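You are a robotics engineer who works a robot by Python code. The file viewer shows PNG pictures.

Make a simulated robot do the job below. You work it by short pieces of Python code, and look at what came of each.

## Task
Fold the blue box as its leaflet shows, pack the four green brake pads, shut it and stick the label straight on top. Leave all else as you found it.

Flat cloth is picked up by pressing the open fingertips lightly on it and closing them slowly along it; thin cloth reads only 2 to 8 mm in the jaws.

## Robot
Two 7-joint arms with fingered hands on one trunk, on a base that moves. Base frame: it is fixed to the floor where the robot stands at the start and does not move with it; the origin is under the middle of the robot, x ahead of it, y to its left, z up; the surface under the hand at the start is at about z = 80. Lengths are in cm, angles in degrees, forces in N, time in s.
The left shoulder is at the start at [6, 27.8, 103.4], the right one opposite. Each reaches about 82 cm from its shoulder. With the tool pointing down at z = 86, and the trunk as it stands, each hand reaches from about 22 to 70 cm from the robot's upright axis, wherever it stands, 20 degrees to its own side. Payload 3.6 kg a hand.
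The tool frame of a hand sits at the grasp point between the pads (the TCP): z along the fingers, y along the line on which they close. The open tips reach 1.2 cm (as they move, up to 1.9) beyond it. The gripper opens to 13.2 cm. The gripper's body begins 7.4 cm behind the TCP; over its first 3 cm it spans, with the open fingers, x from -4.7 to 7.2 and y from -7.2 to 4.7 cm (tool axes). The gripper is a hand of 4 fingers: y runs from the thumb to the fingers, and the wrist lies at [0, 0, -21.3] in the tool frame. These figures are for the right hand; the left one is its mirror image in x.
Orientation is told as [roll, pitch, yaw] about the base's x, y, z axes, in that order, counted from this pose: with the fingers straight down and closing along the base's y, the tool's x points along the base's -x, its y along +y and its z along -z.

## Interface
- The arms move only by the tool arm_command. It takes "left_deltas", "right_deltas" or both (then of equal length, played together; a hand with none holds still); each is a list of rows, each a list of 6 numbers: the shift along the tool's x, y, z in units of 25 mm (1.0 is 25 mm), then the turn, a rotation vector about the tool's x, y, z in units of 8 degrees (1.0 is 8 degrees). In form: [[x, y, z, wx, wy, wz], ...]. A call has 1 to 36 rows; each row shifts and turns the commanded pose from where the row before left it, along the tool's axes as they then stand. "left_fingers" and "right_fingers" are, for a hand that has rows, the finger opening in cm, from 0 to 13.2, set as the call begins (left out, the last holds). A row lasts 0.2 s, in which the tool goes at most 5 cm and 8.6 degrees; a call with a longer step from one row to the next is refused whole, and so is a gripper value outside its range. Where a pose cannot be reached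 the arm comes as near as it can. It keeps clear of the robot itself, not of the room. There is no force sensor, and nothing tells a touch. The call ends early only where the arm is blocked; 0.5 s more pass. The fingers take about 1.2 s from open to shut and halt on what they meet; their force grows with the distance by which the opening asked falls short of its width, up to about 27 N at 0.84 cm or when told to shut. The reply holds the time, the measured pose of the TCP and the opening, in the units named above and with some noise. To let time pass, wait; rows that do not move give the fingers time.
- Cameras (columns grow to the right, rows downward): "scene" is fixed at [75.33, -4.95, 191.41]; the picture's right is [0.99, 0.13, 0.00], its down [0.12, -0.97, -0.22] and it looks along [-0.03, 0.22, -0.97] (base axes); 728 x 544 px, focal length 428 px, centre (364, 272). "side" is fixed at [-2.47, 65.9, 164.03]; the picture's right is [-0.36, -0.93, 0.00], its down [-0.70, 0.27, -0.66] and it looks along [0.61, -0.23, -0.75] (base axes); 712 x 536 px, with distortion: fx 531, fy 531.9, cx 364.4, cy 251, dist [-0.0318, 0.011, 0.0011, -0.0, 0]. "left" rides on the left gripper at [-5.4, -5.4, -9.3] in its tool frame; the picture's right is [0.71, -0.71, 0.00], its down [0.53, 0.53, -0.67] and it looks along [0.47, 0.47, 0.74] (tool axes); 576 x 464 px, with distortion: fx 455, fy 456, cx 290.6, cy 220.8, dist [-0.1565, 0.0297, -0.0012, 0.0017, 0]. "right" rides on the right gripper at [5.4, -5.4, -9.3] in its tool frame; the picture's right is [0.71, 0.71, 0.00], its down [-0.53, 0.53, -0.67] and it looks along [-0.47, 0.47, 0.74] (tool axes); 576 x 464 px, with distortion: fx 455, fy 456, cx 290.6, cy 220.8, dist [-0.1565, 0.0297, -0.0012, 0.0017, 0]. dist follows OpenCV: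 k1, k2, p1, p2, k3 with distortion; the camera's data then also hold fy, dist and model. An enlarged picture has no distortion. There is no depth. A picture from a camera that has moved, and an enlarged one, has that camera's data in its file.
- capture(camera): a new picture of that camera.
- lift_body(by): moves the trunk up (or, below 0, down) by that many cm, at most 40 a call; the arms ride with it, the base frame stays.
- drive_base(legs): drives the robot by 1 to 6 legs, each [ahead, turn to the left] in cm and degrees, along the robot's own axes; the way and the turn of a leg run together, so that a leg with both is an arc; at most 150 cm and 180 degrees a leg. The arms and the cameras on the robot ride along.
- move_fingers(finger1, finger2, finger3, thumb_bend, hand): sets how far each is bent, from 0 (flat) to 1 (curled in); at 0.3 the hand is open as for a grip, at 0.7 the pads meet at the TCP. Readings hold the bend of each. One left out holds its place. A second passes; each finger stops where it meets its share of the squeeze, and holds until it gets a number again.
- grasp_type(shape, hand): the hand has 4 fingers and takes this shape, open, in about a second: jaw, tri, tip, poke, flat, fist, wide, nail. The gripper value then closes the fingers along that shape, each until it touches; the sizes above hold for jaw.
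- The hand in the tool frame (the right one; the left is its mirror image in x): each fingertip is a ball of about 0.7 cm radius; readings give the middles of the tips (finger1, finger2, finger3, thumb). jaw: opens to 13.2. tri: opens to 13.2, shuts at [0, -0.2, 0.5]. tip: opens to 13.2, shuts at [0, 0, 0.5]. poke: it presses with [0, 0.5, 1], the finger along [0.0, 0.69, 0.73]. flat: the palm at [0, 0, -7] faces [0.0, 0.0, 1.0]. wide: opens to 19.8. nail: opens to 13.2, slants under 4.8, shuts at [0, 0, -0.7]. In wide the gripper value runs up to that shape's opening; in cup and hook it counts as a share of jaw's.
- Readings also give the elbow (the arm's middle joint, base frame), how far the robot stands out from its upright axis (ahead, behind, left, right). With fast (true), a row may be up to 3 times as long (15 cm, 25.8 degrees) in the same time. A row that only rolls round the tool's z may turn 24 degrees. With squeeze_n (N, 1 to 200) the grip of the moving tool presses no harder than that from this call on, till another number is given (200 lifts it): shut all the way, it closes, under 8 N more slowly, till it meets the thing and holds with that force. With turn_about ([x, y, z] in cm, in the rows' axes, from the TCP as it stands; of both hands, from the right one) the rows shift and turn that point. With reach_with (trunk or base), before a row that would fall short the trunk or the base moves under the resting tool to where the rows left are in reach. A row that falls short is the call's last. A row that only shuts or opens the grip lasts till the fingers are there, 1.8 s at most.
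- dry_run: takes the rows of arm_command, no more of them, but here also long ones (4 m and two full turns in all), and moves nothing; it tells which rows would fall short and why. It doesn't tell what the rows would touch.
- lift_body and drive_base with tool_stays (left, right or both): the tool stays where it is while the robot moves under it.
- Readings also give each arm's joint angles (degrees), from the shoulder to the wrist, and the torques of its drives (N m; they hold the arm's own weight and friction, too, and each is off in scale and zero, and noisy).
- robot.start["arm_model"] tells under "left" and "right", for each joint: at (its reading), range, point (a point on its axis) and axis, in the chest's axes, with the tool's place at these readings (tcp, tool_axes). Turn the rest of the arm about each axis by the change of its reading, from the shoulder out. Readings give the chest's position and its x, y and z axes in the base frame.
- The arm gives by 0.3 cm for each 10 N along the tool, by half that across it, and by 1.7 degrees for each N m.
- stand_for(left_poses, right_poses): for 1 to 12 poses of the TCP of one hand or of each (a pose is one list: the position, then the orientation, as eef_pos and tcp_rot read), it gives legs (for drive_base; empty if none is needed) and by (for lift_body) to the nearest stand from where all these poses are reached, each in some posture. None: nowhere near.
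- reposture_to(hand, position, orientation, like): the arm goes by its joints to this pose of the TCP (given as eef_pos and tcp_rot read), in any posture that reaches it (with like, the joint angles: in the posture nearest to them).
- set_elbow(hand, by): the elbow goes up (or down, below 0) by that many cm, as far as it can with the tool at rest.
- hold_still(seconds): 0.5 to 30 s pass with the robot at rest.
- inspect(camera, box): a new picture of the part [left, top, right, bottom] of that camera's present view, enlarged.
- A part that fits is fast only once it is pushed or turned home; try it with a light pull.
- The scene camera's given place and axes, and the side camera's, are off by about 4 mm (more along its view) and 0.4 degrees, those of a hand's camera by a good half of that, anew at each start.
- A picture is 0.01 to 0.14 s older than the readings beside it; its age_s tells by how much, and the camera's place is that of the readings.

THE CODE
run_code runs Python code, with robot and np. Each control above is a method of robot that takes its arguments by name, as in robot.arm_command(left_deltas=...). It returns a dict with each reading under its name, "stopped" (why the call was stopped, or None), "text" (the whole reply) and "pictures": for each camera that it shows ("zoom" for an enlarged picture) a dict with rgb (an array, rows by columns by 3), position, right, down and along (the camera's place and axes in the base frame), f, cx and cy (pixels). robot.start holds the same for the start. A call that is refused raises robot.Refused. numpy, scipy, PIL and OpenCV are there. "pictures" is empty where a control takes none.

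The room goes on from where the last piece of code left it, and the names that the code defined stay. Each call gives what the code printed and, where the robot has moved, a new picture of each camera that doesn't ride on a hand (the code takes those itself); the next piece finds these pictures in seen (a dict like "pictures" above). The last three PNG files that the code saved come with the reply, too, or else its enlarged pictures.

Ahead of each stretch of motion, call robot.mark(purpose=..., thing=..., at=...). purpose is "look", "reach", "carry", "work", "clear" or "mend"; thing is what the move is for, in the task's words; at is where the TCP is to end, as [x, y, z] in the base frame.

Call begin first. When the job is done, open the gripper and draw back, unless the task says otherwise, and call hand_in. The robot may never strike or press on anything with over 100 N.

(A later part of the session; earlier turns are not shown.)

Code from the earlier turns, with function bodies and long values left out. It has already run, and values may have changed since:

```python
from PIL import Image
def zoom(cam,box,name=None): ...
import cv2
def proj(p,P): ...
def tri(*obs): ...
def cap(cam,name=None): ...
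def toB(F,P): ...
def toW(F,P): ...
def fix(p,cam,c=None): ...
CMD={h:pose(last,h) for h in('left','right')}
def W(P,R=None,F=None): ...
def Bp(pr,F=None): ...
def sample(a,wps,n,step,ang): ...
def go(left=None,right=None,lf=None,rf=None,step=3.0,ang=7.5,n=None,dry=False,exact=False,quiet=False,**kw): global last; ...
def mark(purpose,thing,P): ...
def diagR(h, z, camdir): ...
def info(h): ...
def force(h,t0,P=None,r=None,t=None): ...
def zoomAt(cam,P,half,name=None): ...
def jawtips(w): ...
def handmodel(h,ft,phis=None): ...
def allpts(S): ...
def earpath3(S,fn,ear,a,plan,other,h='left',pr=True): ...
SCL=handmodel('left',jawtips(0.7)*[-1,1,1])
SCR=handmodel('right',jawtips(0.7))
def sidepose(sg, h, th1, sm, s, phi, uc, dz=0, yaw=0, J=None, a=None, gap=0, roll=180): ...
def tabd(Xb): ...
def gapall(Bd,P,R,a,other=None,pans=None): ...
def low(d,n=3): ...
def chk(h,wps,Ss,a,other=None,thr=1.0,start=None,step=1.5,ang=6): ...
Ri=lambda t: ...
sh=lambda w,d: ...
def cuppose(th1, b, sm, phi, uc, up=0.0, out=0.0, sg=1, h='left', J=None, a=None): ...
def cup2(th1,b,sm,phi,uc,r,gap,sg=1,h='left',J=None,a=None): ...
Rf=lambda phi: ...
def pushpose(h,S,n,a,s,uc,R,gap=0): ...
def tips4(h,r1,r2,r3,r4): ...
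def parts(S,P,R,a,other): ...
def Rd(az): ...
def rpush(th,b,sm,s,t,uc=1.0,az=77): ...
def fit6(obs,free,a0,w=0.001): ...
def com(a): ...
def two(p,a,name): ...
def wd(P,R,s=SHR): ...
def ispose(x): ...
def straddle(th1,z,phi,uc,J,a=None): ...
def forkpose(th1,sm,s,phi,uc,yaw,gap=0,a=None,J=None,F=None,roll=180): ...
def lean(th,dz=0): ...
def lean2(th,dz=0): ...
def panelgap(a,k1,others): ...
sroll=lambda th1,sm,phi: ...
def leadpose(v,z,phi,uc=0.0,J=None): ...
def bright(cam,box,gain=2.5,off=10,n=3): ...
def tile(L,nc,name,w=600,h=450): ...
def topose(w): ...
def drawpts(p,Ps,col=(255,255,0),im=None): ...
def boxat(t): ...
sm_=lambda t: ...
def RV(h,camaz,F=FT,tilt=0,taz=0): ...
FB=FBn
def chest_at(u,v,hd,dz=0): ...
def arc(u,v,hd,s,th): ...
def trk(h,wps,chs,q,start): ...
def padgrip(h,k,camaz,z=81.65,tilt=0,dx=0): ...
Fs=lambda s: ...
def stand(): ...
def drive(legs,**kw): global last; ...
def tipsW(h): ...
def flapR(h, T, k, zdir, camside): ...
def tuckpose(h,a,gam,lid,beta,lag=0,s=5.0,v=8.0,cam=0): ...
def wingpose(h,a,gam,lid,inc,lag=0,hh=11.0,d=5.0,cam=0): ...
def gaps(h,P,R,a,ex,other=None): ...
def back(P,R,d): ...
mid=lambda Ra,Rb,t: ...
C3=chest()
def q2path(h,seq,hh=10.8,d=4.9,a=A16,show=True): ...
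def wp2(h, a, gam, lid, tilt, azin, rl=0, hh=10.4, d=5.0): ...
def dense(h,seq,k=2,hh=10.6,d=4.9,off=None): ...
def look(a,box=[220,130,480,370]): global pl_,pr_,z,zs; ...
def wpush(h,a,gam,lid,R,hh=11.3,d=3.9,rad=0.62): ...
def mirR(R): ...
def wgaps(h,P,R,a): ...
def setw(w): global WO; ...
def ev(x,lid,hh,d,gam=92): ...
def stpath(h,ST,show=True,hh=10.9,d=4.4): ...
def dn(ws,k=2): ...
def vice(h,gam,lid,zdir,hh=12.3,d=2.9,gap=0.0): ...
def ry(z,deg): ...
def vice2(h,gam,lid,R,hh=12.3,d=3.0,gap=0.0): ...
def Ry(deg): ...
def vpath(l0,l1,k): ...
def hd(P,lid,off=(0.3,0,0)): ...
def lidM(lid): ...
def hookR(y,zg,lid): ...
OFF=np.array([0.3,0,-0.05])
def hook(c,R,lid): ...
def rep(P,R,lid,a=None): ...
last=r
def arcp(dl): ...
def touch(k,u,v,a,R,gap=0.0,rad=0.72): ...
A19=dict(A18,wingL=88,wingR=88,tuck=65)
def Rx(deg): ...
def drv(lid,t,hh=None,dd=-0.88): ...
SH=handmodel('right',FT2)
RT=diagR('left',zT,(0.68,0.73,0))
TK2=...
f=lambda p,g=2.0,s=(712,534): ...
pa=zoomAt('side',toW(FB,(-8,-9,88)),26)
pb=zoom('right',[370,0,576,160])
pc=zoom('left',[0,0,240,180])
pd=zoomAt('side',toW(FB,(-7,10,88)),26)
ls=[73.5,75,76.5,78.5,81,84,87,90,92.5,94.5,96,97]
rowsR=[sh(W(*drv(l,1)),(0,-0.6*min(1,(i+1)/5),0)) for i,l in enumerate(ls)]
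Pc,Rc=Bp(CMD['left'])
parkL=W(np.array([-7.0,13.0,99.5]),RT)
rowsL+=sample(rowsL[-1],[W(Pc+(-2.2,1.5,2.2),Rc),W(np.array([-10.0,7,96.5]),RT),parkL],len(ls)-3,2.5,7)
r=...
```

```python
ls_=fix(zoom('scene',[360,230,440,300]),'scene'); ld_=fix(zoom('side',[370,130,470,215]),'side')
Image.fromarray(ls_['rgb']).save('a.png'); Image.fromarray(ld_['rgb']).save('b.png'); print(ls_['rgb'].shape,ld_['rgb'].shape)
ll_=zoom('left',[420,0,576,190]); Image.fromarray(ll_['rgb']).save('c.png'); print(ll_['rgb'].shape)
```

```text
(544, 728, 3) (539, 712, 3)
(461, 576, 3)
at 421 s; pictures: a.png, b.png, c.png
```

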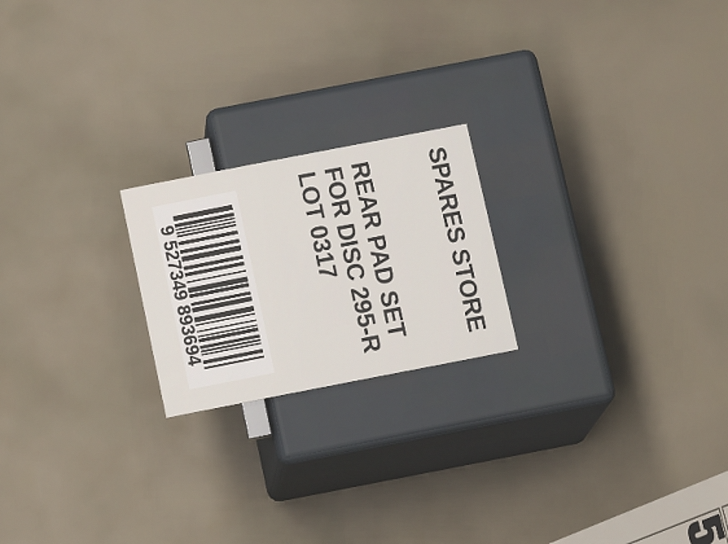

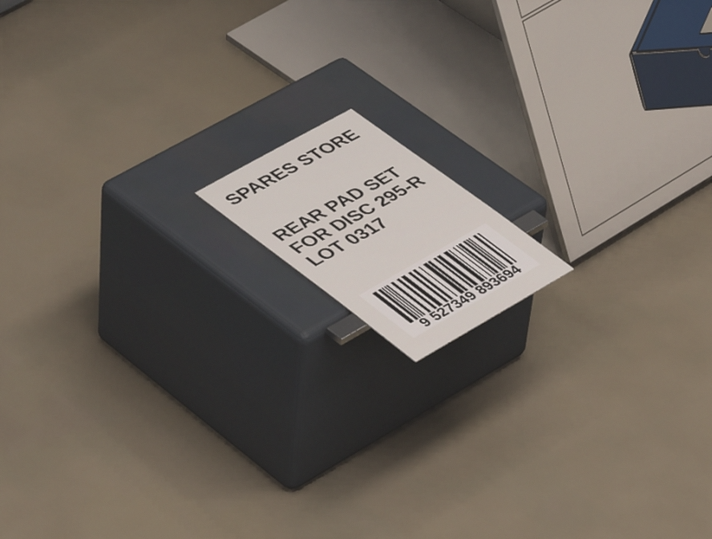

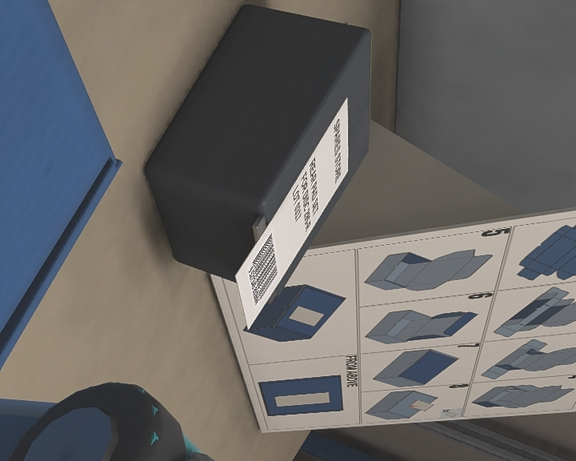

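```python
np.set_printoptions(precision=2,suppress=True)
cs={'nearL':((120,190),(415,362),(236,277)),'nearR':((166,418),(574,268),(246,327)),'farL':((467,124),(195,191),(347,97)),'farR':((518,350),(352,109),(348,147))}
LC={}
for k,(a_,b_,c_) in cs.items():
    X,res=tri((ls_,a_),(ld_,b_)); LC[k]=X; print(k,toB(FB,X),res,'left cam',proj(ll_,X),c_)
for k,(a_,b_) in {'lipL':((186,142),(338,338)),'lipR':((250,439),(548,218))}.items():
    X,res=tri((ls_,a_),(ld_,b_)); print(k,toB(FB,X),res)
B_={k:toB(FB,v) for k,v in LC.items()}
ax=(B_['farL']+B_['farR']-B_['nearL']-B_['nearR'])/2; ay=(B_['farL']+B_['nearL']-B_['farR']-B_['nearR'])/2
print('centre',sum(B_.values())/4,'len',np.linalg.norm(ax),np.linalg.norm(ay),'yaw',np.degrees(np.arctan2(ax[1],ax[0])),np.degrees(np.arctan2(ay[1],ay[0]))-90)
zs=fix(zoom('scene',[245,92,350,215]),'scene'); Image.fromarray(np.clip(zs['rgb']*1.5,0,255).astype(np.uint8)).resize((1456,1088),Image.BICUBIC).save('a.png')
zq=zoom('scene',[408,400,470,470]); Image.fromarray(np.rot90(zq['rgb'],1)).save('b.png')
zq2=zoom('side',[490,75,560,135]); Image.fromarray(zq2['rgb']).save('c.png')
```

```text
nearL [ 12.6  -32.16  87.66] [0.01, 0.01] left cam [234.38 279.22] (236, 277)
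nearR [ 12.39 -39.72  87.73] [0.02, 0.02] left cam [247.73 333.34] (246, 327)
farL [ 23.89 -32.48  87.83] [0.01, 0.01] left cam [347.8 103. ] (347, 97)
farR [ 23.68 -40.01  87.78] [0.03, 0.03] left cam [347.23 175.77] (348, 147)
lipL [ 15.06 -31.04  87.68] [0.06, 0.06]
lipR [ 14.81 -40.96  87.77] [0.02, 0.02]
centre [ 18.14 -36.09  87.75] len 11.293988630069633 7.548350015439919 yaw -1.5214204997312493 -1.5785097813990348
at 421 s; pictures: a.png, b.png, c.png
```

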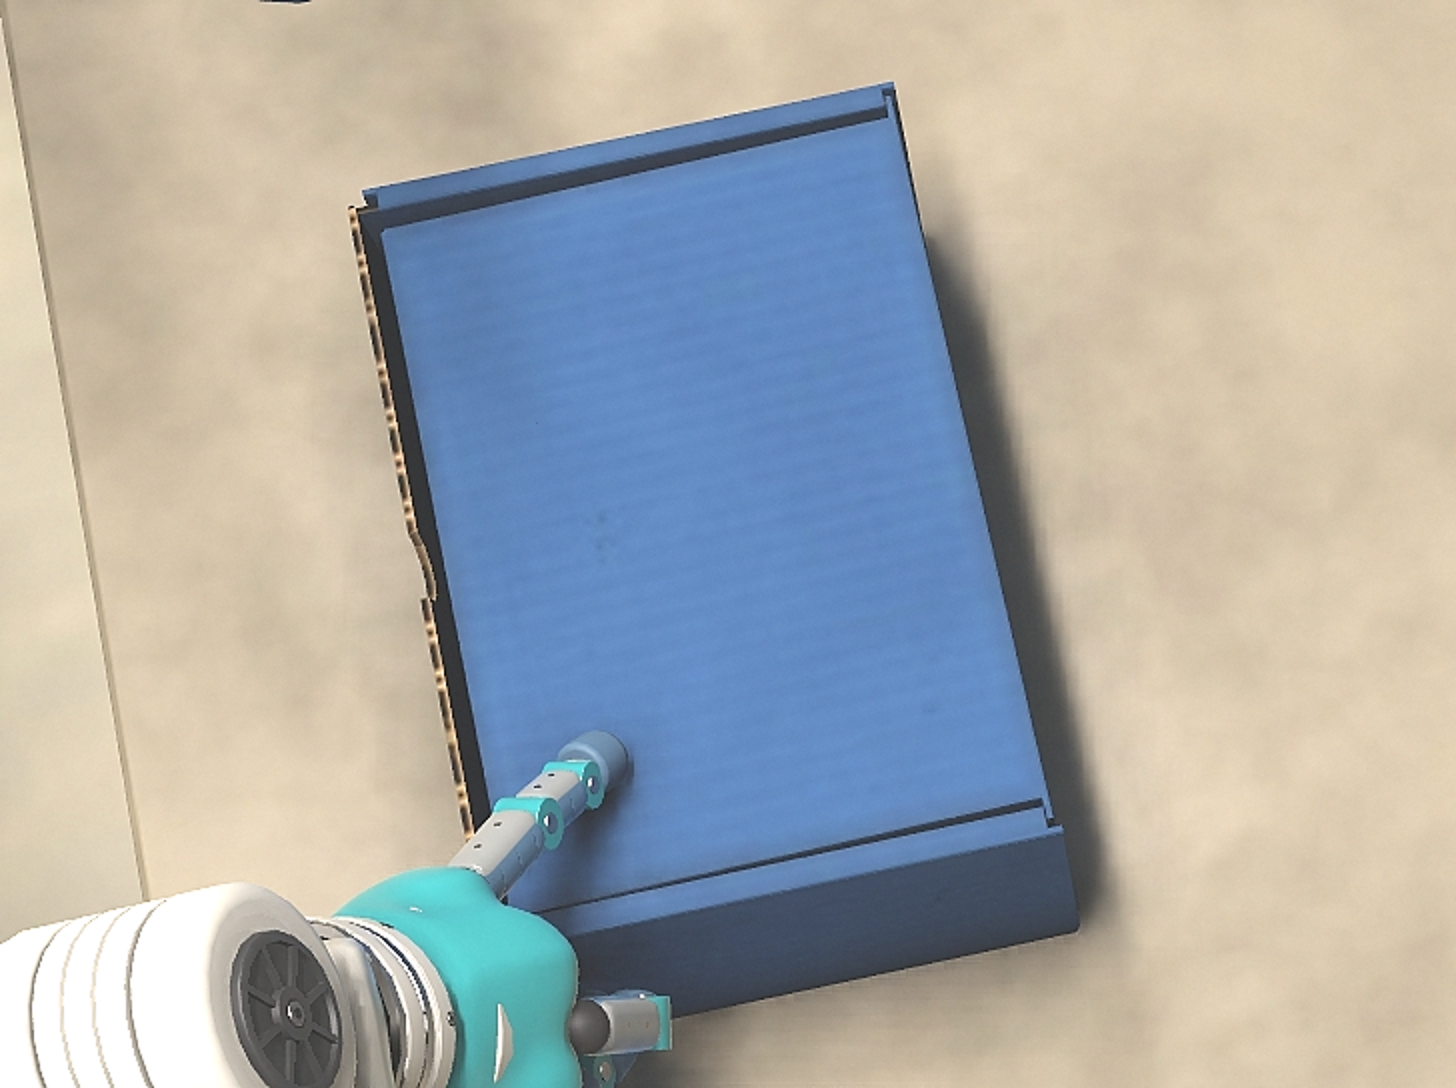

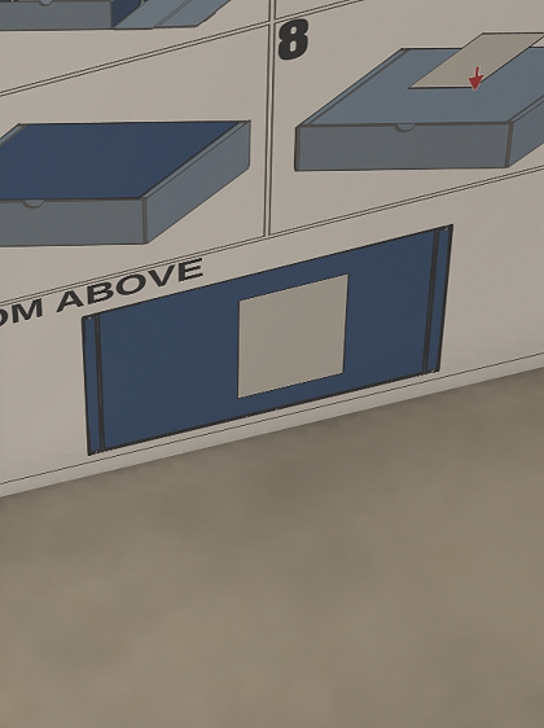

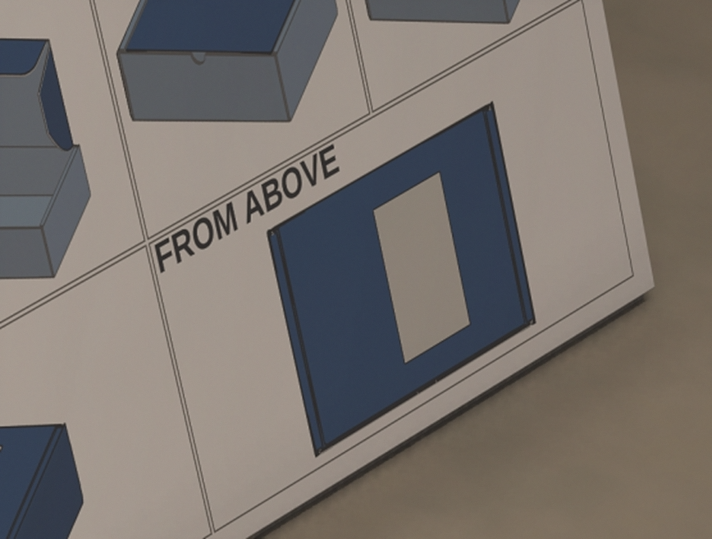

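```python
def rect(img,quad,lab):
    dst=np.float32([[8.3,12.55],[8.3,-12.55],[-8.3,-12.55],[-8.3,12.55]]); Hm=cv2.getPerspectiveTransform(np.float32(quad),dst)
    L=cv2.perspectiveTransform(np.float32(lab)[None],Hm)[0]; print(L.tolist().__repr__() and L,'centre',L.mean(0))
    S=np.array([[0,-24,380],[-24,0,270],[0,0,1.]]); return cv2.warpPerspective(np.ascontiguousarray(img),S@Hm,(760,540),flags=cv2.INTER_CUBIC)
i1=rect(zq2['rgb'],[(269,231),(493,103),(535,322),(317,456)],[(374,210),(440,173),(470,324),(404,363)])
i2=rect(np.rot90(zq['rgb'],1),[(82,318),(453,225),(439,371),(89,455)],[(240,301),(349,274),(343,373),(238,398)])
Image.fromarray(np.clip(np.hstack([i1,i2])*1.7,0,255).astype(np.uint8)).save('a.png')
zq3=zoom('side',[415,0,565,165]); Image.fromarray(np.clip(zq3['rgb']*1.5,0,255).astype(np.uint8)).resize((1424,1078),Image.BICUBIC).save('b.png')
```

```text
[[ 5.74  1.82]
 [ 5.66 -5.63]
 [-5.71 -5.65]
 [-5.64  1.94]] centre [ 0.01 -1.88]
[[ 5.75  1.67]
 [ 5.74 -5.74]
 [-5.71 -5.71]
 [-5.66  1.72]] centre [ 0.03 -2.02]
at 421 s; pictures: a.png, b.png
```

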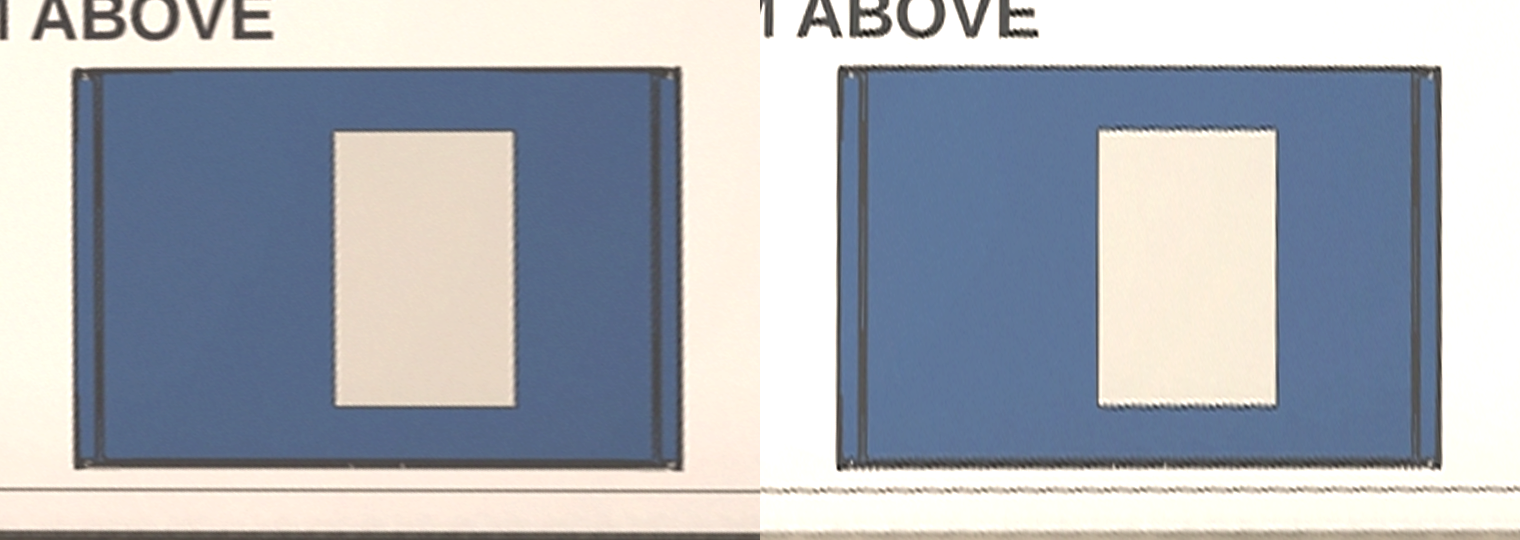

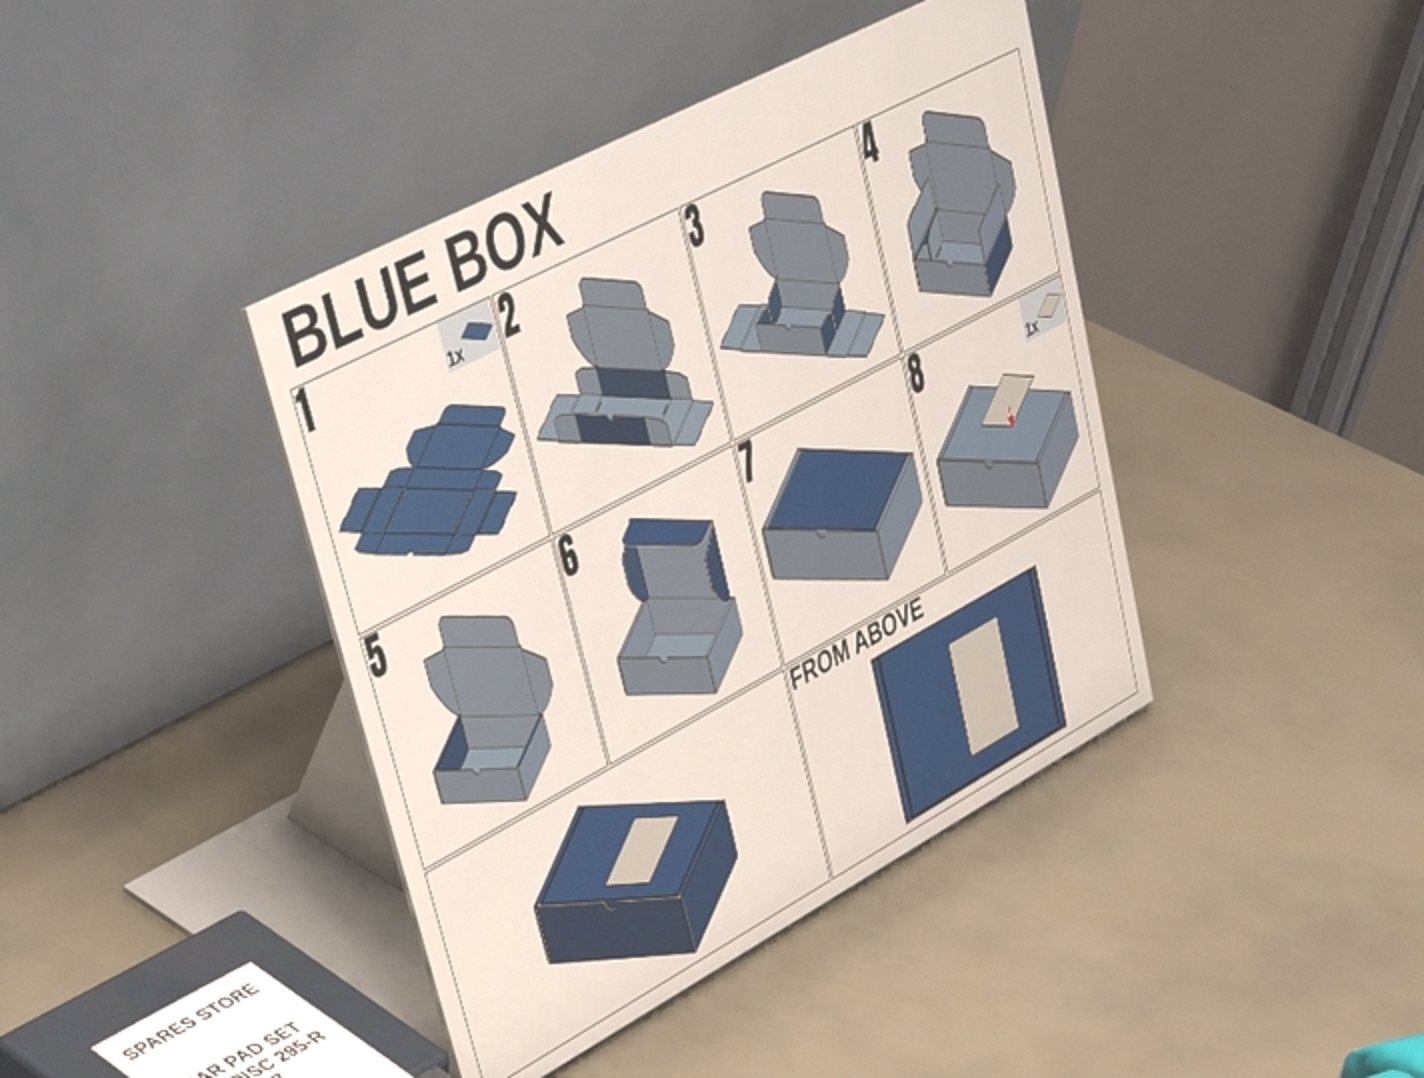

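```python
yl=np.radians(-1.55); ex=np.array([np.cos(yl),np.sin(yl),0]); ey=np.array([-ex[1],ex[0],0]); up=np.array([0,0,1.])
near=(B_['nearL']+B_['nearR'])/2; near[2]=87.72
def labR(tau,yaw):
    y=np.radians(yaw); e=np.array([np.cos(y),np.sin(y),0]); t=np.radians(tau)
    return diagR('right',e*np.cos(t)-up*np.sin(t),np.array([e[1],-e[0],0]))
RP=labR(8,-1.55); PP=near+1.2*ex-0.5*RP[:,2]+np.array([0.25,0,0])
preP=W(PP-3.6*ex+0.0*up,RP)
Pc,Rc=Bp(CMD['right']); up1=[W(Pc+(0,-0.3,1.5),Rc),W(Pc+(0.3,-1.6,4.2),Rc)]
way=[W(np.array([-2.5,-22.5,91.5]),mid(Rc,RP,0.35)),W(np.array([4.0,-33.0,89.3]),mid(Rc,RP,0.8)),W(PP-6*ex,RP),preP]
A20=dict(A19,lid=93,tuck=86); S34=handmodel('right',jawtips(3.4))
chk('right',way,[SH,S34],A20,start=up1[-1],thr=1.0)
RL=labR(23,0); PLc=np.array([-4.4,-1.95,89.7])
trk('right',up1+way+[W(PP,RP),W(PP+3*up,RP),W(np.array([2,-18,94.]),mid(RP,RL,.5)),W(PLc+3*up,RL),W(PLc,RL)],C3,np.array(last['right_joint angles']),CMD['right'])
r=go(right=up1+way+[W(PP,RP),W(PP+3*up,RP),W(np.array([2,-18,94.]),mid(RP,RL,.5)),W(PLc+3*up,RL),W(PLc,RL)],dry=True)
for tau in(15,20,23,27,32):
    R=labR(tau,0); X=allpts(SCR); Z=(X[:,:3]-[0,0,.5])@R.T; m=Z[:,0]>-5.0; print(tau,(Z[m,2]-X[m,3]).min().round(2),(Z[:,2]-X[:,3]).min().round(2))
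```

```text
right worst (1.99, 'table')
right [ -7.7 -21.2  86.8] q [ 73.  57. -68. 121.  65. -69.   9.] err 0.0 sh [-49. -36. 109.] elbow [-24. -55. 106.] wrist [-16. -27. 106.] d 34.5
right [ -7.4 -22.5  89.5] q [ 75.  60. -65. 122.  70. -69.   7.] err 0.0 sh [-49. -36. 109.] elbow [-24. -56. 108.] wrist [-15. -29. 108.] d 34.3
right [ -4.1 -28.8  91.5] q [ 79.  66. -73. 129.  48. -77.  -4.] err 0.0 sh [-49. -36. 109.] elbow [-26. -58. 111.] wrist [-18. -30. 108.] d 31.3
right [  2.4 -39.3  89.3] q [ 69.  74. -86. 124.   0. -66. -17.] err 0.0 sh [-49. -36. 109.] elbow [-30. -61. 108.] wrist [-17. -38.  97.] d 33.5
right [  5.8 -42.1  87.8] q [ 64.  71. -89. 112. -24. -61. -15.] err 0.0 sh [-49. -36. 109.] elbow [-30. -61. 106.] wrist [-15. -42.  91.] d 38.4
right [  8.2 -42.1  87.8] q [ 65.  69. -89. 107. -23. -58. -15.] err 0.0 sh [-49. -36. 109.] elbow [-29. -61. 105.] wrist [-13. -42.  91.] d 40.5
right [ 11.8 -42.2  87.8] q [ 67.  65. -88.  98. -22. -53. -15.] err 0.0 sh [-49. -36. 109.] elbow [-27. -59. 105.] wrist [ -9. -42.  91.] d 43.7
right [ 11.8 -42.2  90.8] q [ 70.  68. -88. 101. -17. -52. -18.] err 0.0 sh [-49. -36. 109.] elbow [-28. -60. 107.] wrist [ -9. -42.  94.] d 42.6
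right [  0.4 -24.3  94. ] q [ 79.  52. -86. 126.   3. -90. -31.] err 0.0 sh [-49. -36. 109.] elbow [-22. -52. 107.] wrist [-20. -24. 100.] d 32.4
right [-6.1 -8.3 92.7] q [  84.   21.  -82.  115.   14. -108.  -31.] err 0.0 sh [-49. -36. 109.] elbow [-18. -36. 104.] wrist [-26.  -8. 101.] d 37.1
right [-6.1 -8.3 89.7] q [  81.   20.  -85.  113.   11. -106.  -29.] err 0.0 sh [-49. -36. 109.] elbow [-18. -36. 102.] wrist [-26.  -8.  98.] d 37.8
31 rows; every row is in reach
right fingertips at the last pose, as now bent (base frame): [[46.1, 45.4, 89.2], [42.5, 50.0, 84.7], [46.0, 46.0, 89.8], [46.3, 45.4, 89.8]]
15 -2.33 -2.57
20 -1.93 -1.93
23 -1.71 -1.71
27 -1.57 -1.57
32 -1.41 -1.41
at 421 s; pictures: scene, side
```

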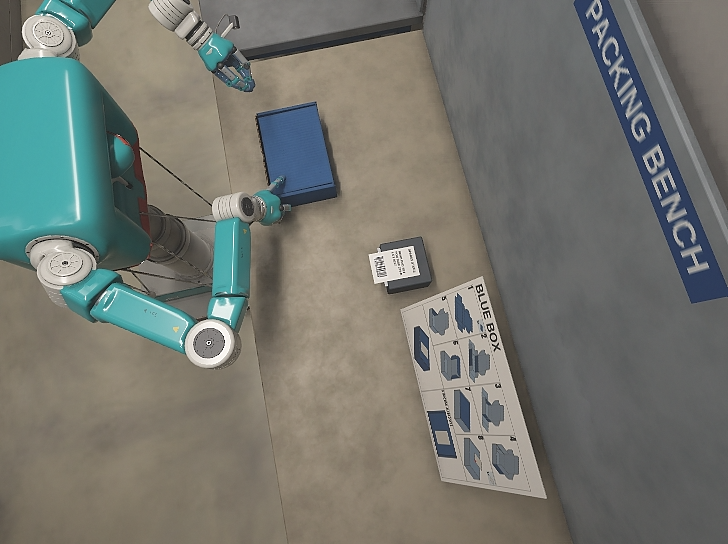

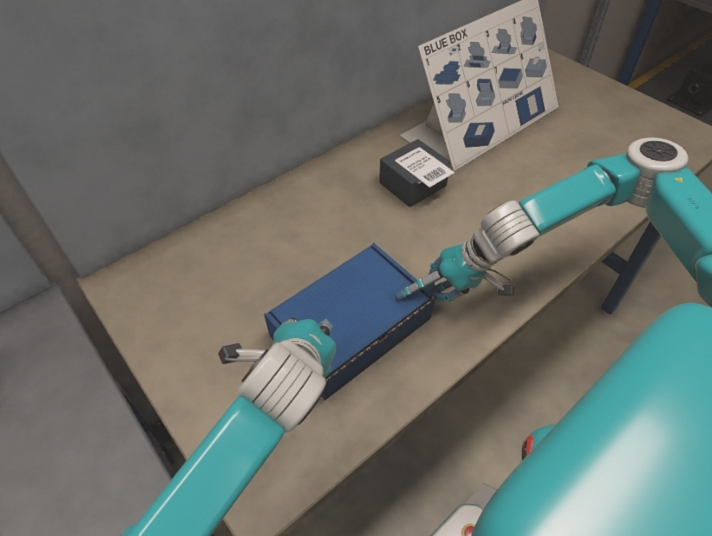

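```python
mark('reach','label',preP[0])
r=go(right=up1,step=2.2,quiet=True)
r=go(right=way,rf=3.4,step=3.5,ang=8.2,squeeze_n=9)
info('right')
pr_=cap('right'); im=np.ascontiguousarray(pr_['rgb'].copy())
for k in LC: cv2.circle(im,tuple(np.round(proj(pr_,LC[k])).astype(int).tolist()),3,(255,0,0),1)
Image.fromarray(im).resize((1152,928)).save('c.png')
ims=[]
for cam,box in(('scene',[335,230,440,310]),('side',[370,130,500,230])):
    p=fix(zoom(cam,box),cam); im=np.ascontiguousarray(p['rgb'].copy())
    for t in tipsW('right'): cv2.circle(im,tuple(np.round(proj(p,t)).astype(int).tolist()),int(0.7*p['f']/((t-p['position'])@p['along'])),(255,255,0),1)
    ims.append(cv2.resize(im,(720,540)))
Image.fromarray(np.hstack(ims)).save('b.png')
z=fix(zoom('side',[250,230,450,410]),'side'); two(z,dict(A20,lid=92.6),'a.png')
```

```text
left B [-7.14 12.74 99.35] err [-0.14 -0.26 -0.15] ang 0.3 w 0.0 q [69, 69, -47, 131, -108, 62, 82]
right B [  9.77 -35.93  87.88] err [-0.08 -0.07  0.09] ang 0.3 w 3.34 q [65, 70, -88, 108, -22, -58, -16]
right tips [[9.99, -37.6, 86.21], [10.22, -34.17, 86.13], [10.55, -34.25, 89.5], [10.41, -37.65, 89.48]] tool [[2.32, -0.04, 0.5], [-0.06, 2.44, 0.63], [-2.41, 0.01, 0.49], [0.0, -2.39, 0.46]] tq [10.54, 6.56, 4.69, 2.81, -0.28, -0.4, -0.14]
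at 425 s; pictures: scene, side, c.png, b.png, a.png
```

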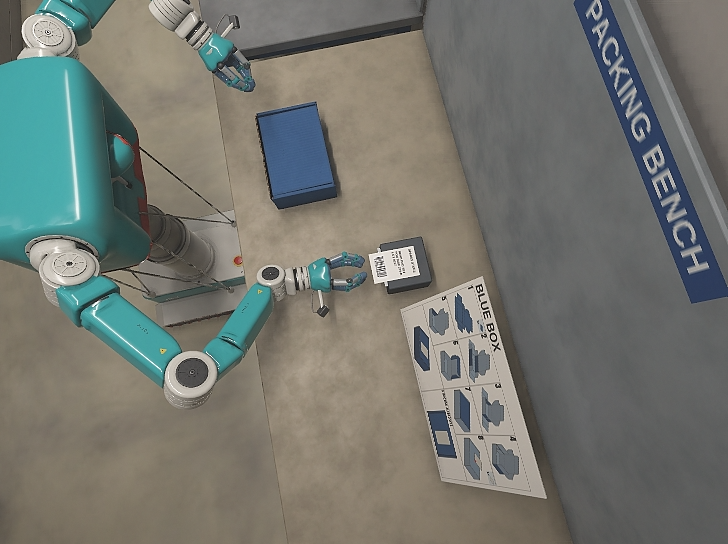

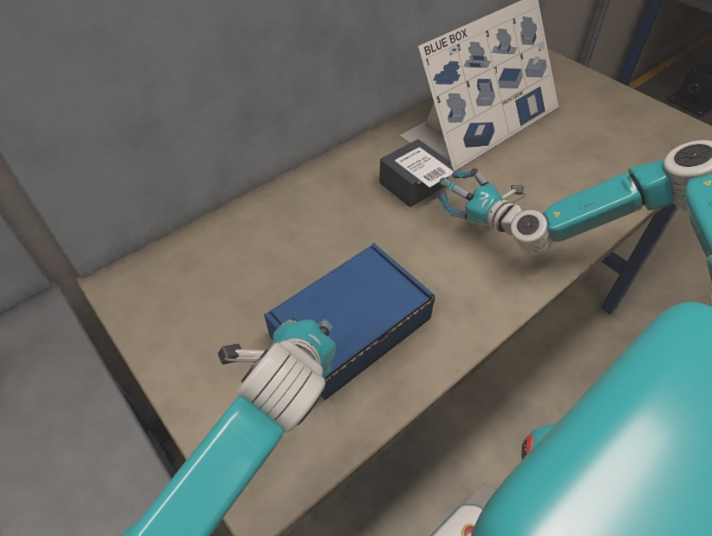

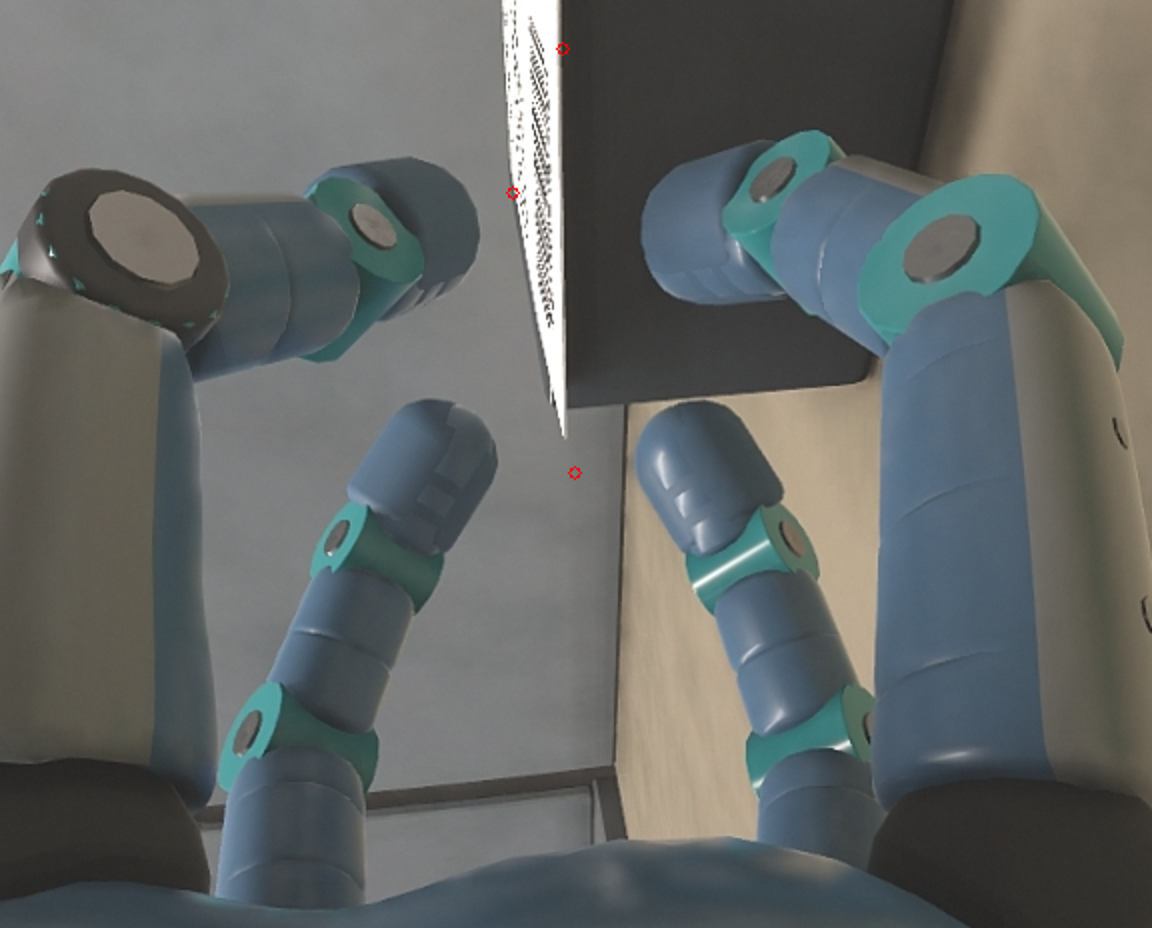

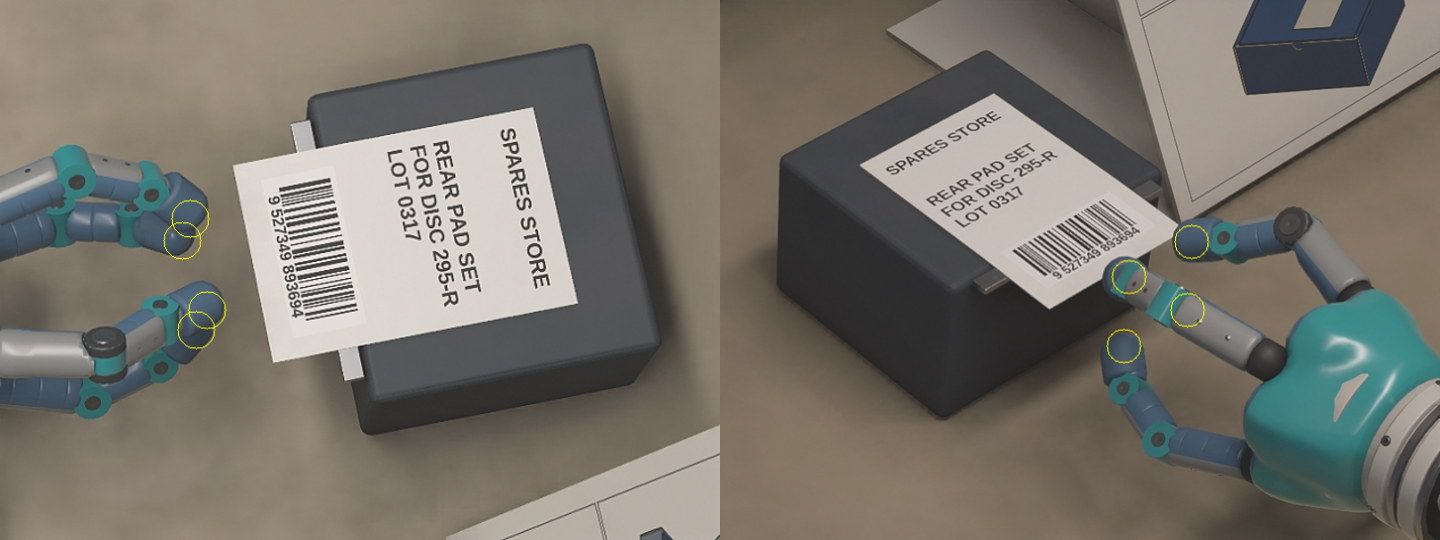

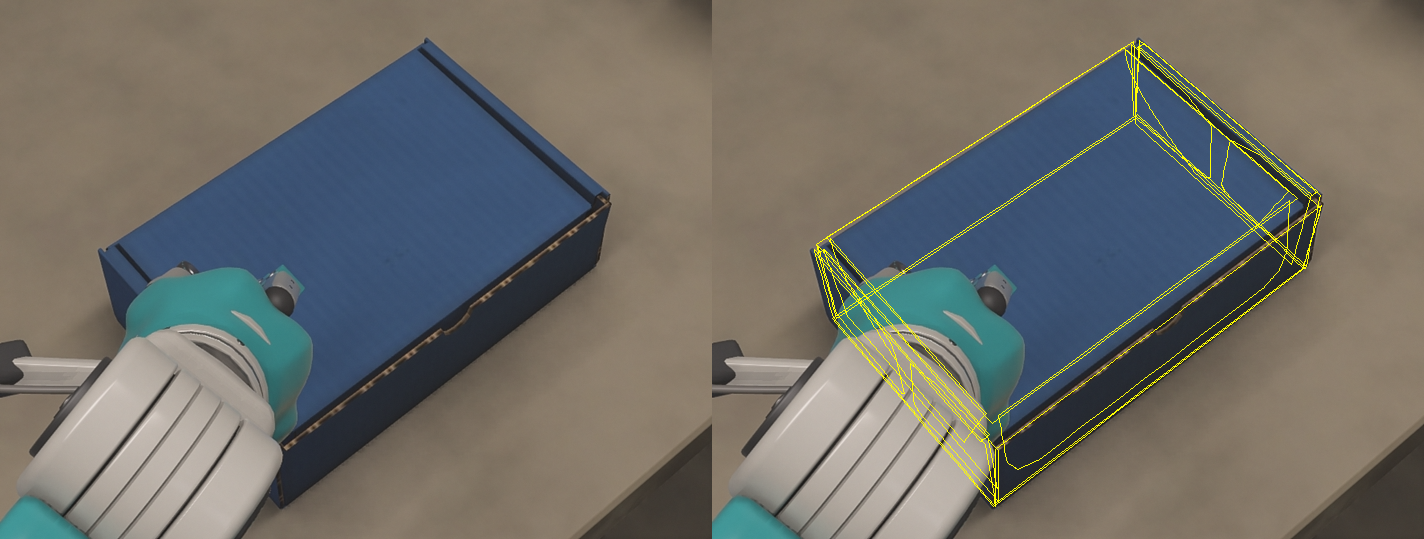

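```python
PP2=PP+np.array([-0.15,0,-0.18])
mark('reach','label',W(PP2,RP)[0])
r=go(right=[W(PP2,RP)],step=1.3,quiet=True)
r=go(right=[W(PP2,RP)],rf=0,n=1,squeeze_n=9)
info('right')
def lablook(P=None,half=(42,60)):
    global ps,pd,pr_
    P=CMD['right'][0]+5*CMD['right'][1][:,2] if P is None else P
    ps=zoomAt('scene',P,half[0]); pd=zoomAt('side',P,half[1]); pr_=cap('right')
    Image.fromarray(ps['rgb']).save('a.png'); Image.fromarray(pd['rgb']).save('b.png'); Image.fromarray(pr_['rgb']).resize((1152,928)).save('c.png')
lablook()
```

```text
left B [-7.1  12.75 99.34] err [-0.1  -0.25 -0.16] ang 0.3 w 0.0 q [69, 69, -47, 131, -108, 62, 82]
right B [ 13.22 -36.01  87.64] err [-0.08 -0.04  0.03] ang 0.4 w 0.0 q [66, 66, -87, 100, -21, -53, -16]
right tips [[13.77, -36.55, 86.98], [13.77, -35.45, 86.95], [13.99, -35.56, 88.06], [13.79, -36.54, 88.06]] tool [[0.78, 0.03, 0.66], [0.03, 0.84, 0.63], [-0.7, -0.03, 0.69], [0.01, -0.72, 0.52]] tq [11.54, 6.23, 4.3, 1.83, -0.3, -0.33, 0.01]
at 427 s; pictures: scene, side, a.png, b.png, c.png
```

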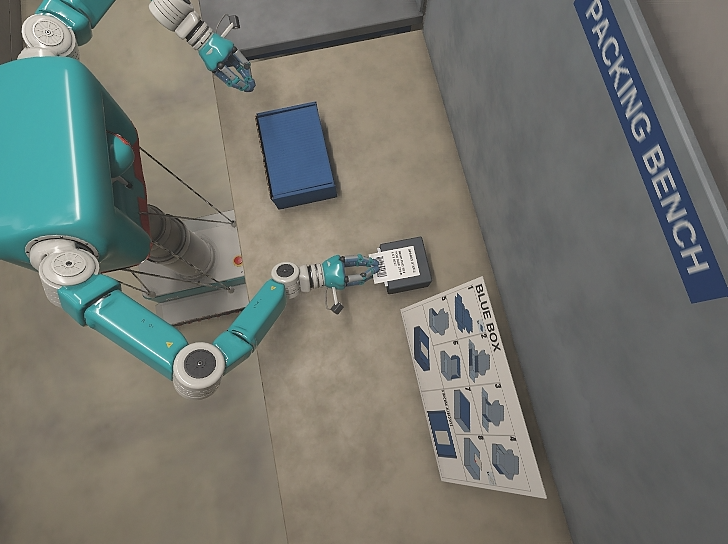

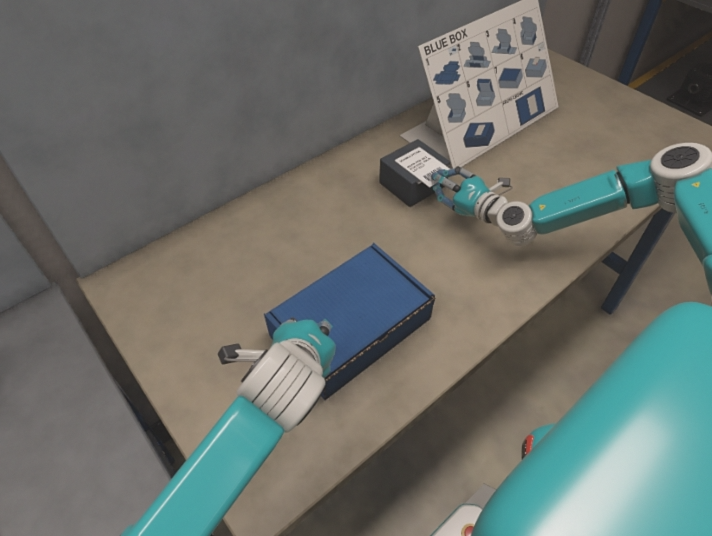

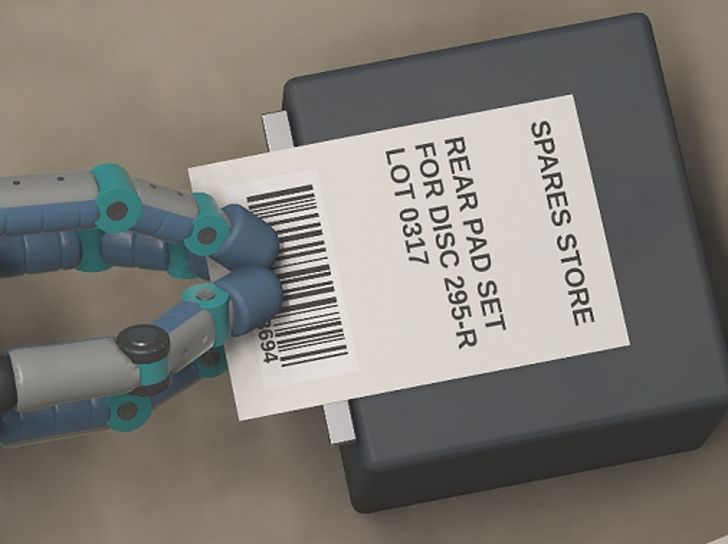

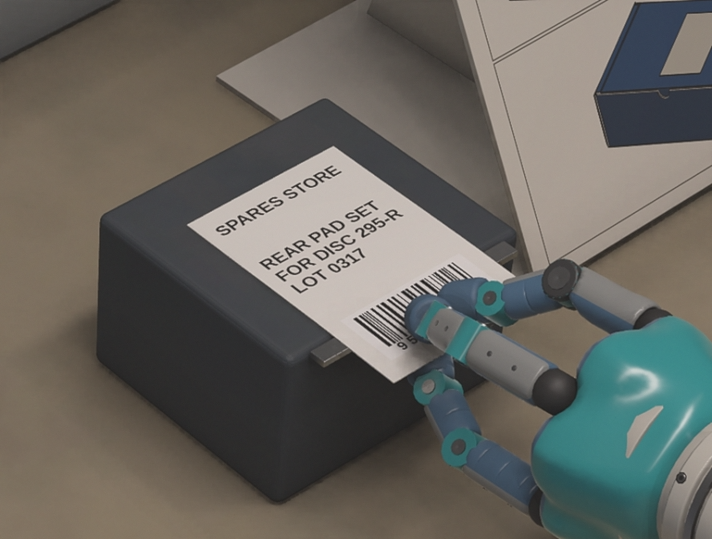

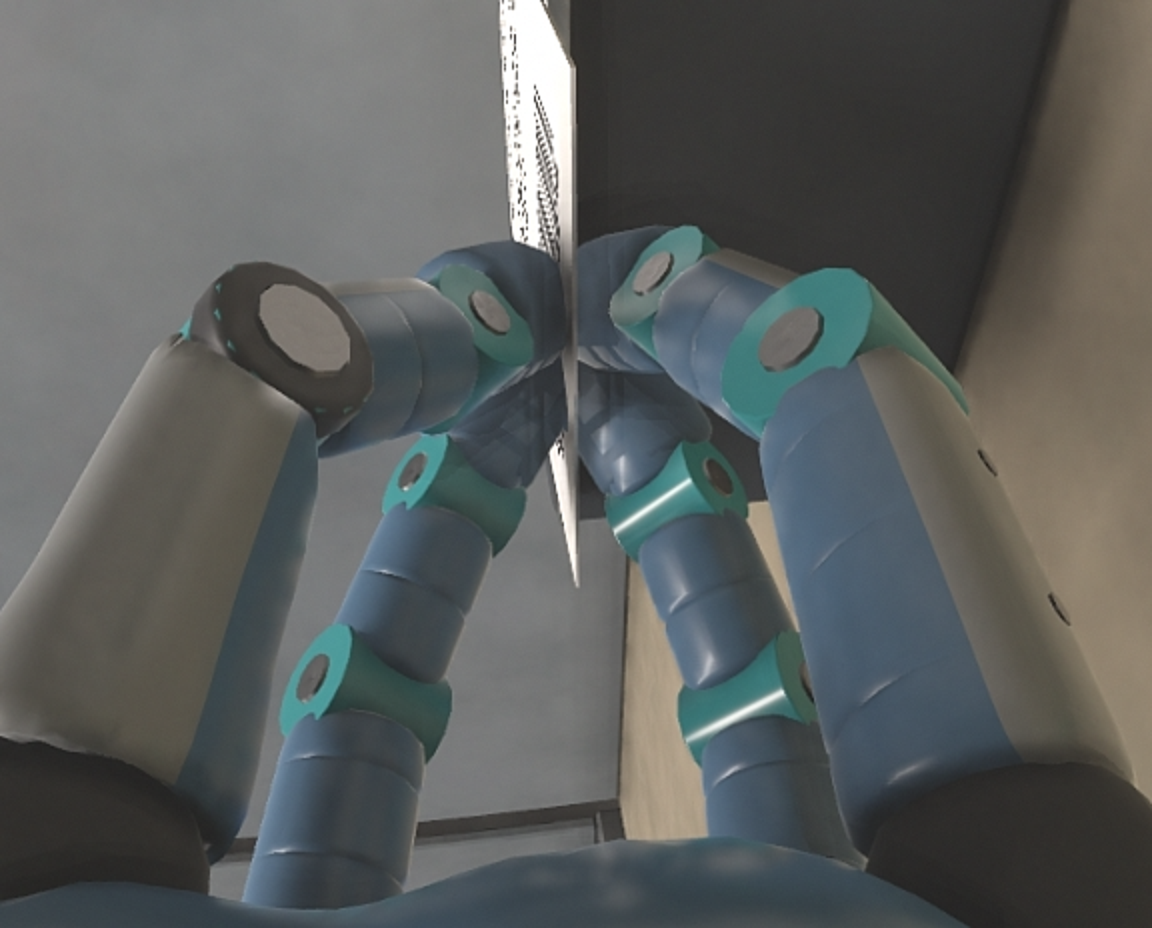

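```python
mark('carry','label',W(PLc+3*up,RL)[0])
r=go(right=[W(PP2+np.array([-0.1,0,1.0]),RP),W(PP2+np.array([-0.6,0.3,4.0]),RP)],step=1.0)
info('right'); lablook()
```

```text
left B [-7.11 12.74 99.34] err [-0.11 -0.26 -0.16] ang 0.3 w 0.0 q [69, 69, -47, 131, -108, 61, 82]
right B [ 12.64 -35.62  91.57] err [-0.06  0.04 -0.04] ang 0.4 w 0.0 q [70, 70, -87, 105, -16, -54, -19]
right tips [[13.12, -36.07, 90.98], [13.0, -35.14, 91.03], [13.32, -35.22, 91.89], [13.23, -36.13, 92.02]] tool [[0.67, 0.05, 0.57], [0.0, 0.69, 0.42], [-0.59, 0.01, 0.61], [-0.03, -0.72, 0.53]] tq [10.88, 6.17, 4.8, 1.86, -0.35, -0.27, -0.04]
at 429 s; pictures: scene, side, a.png, b.png, c.png
```

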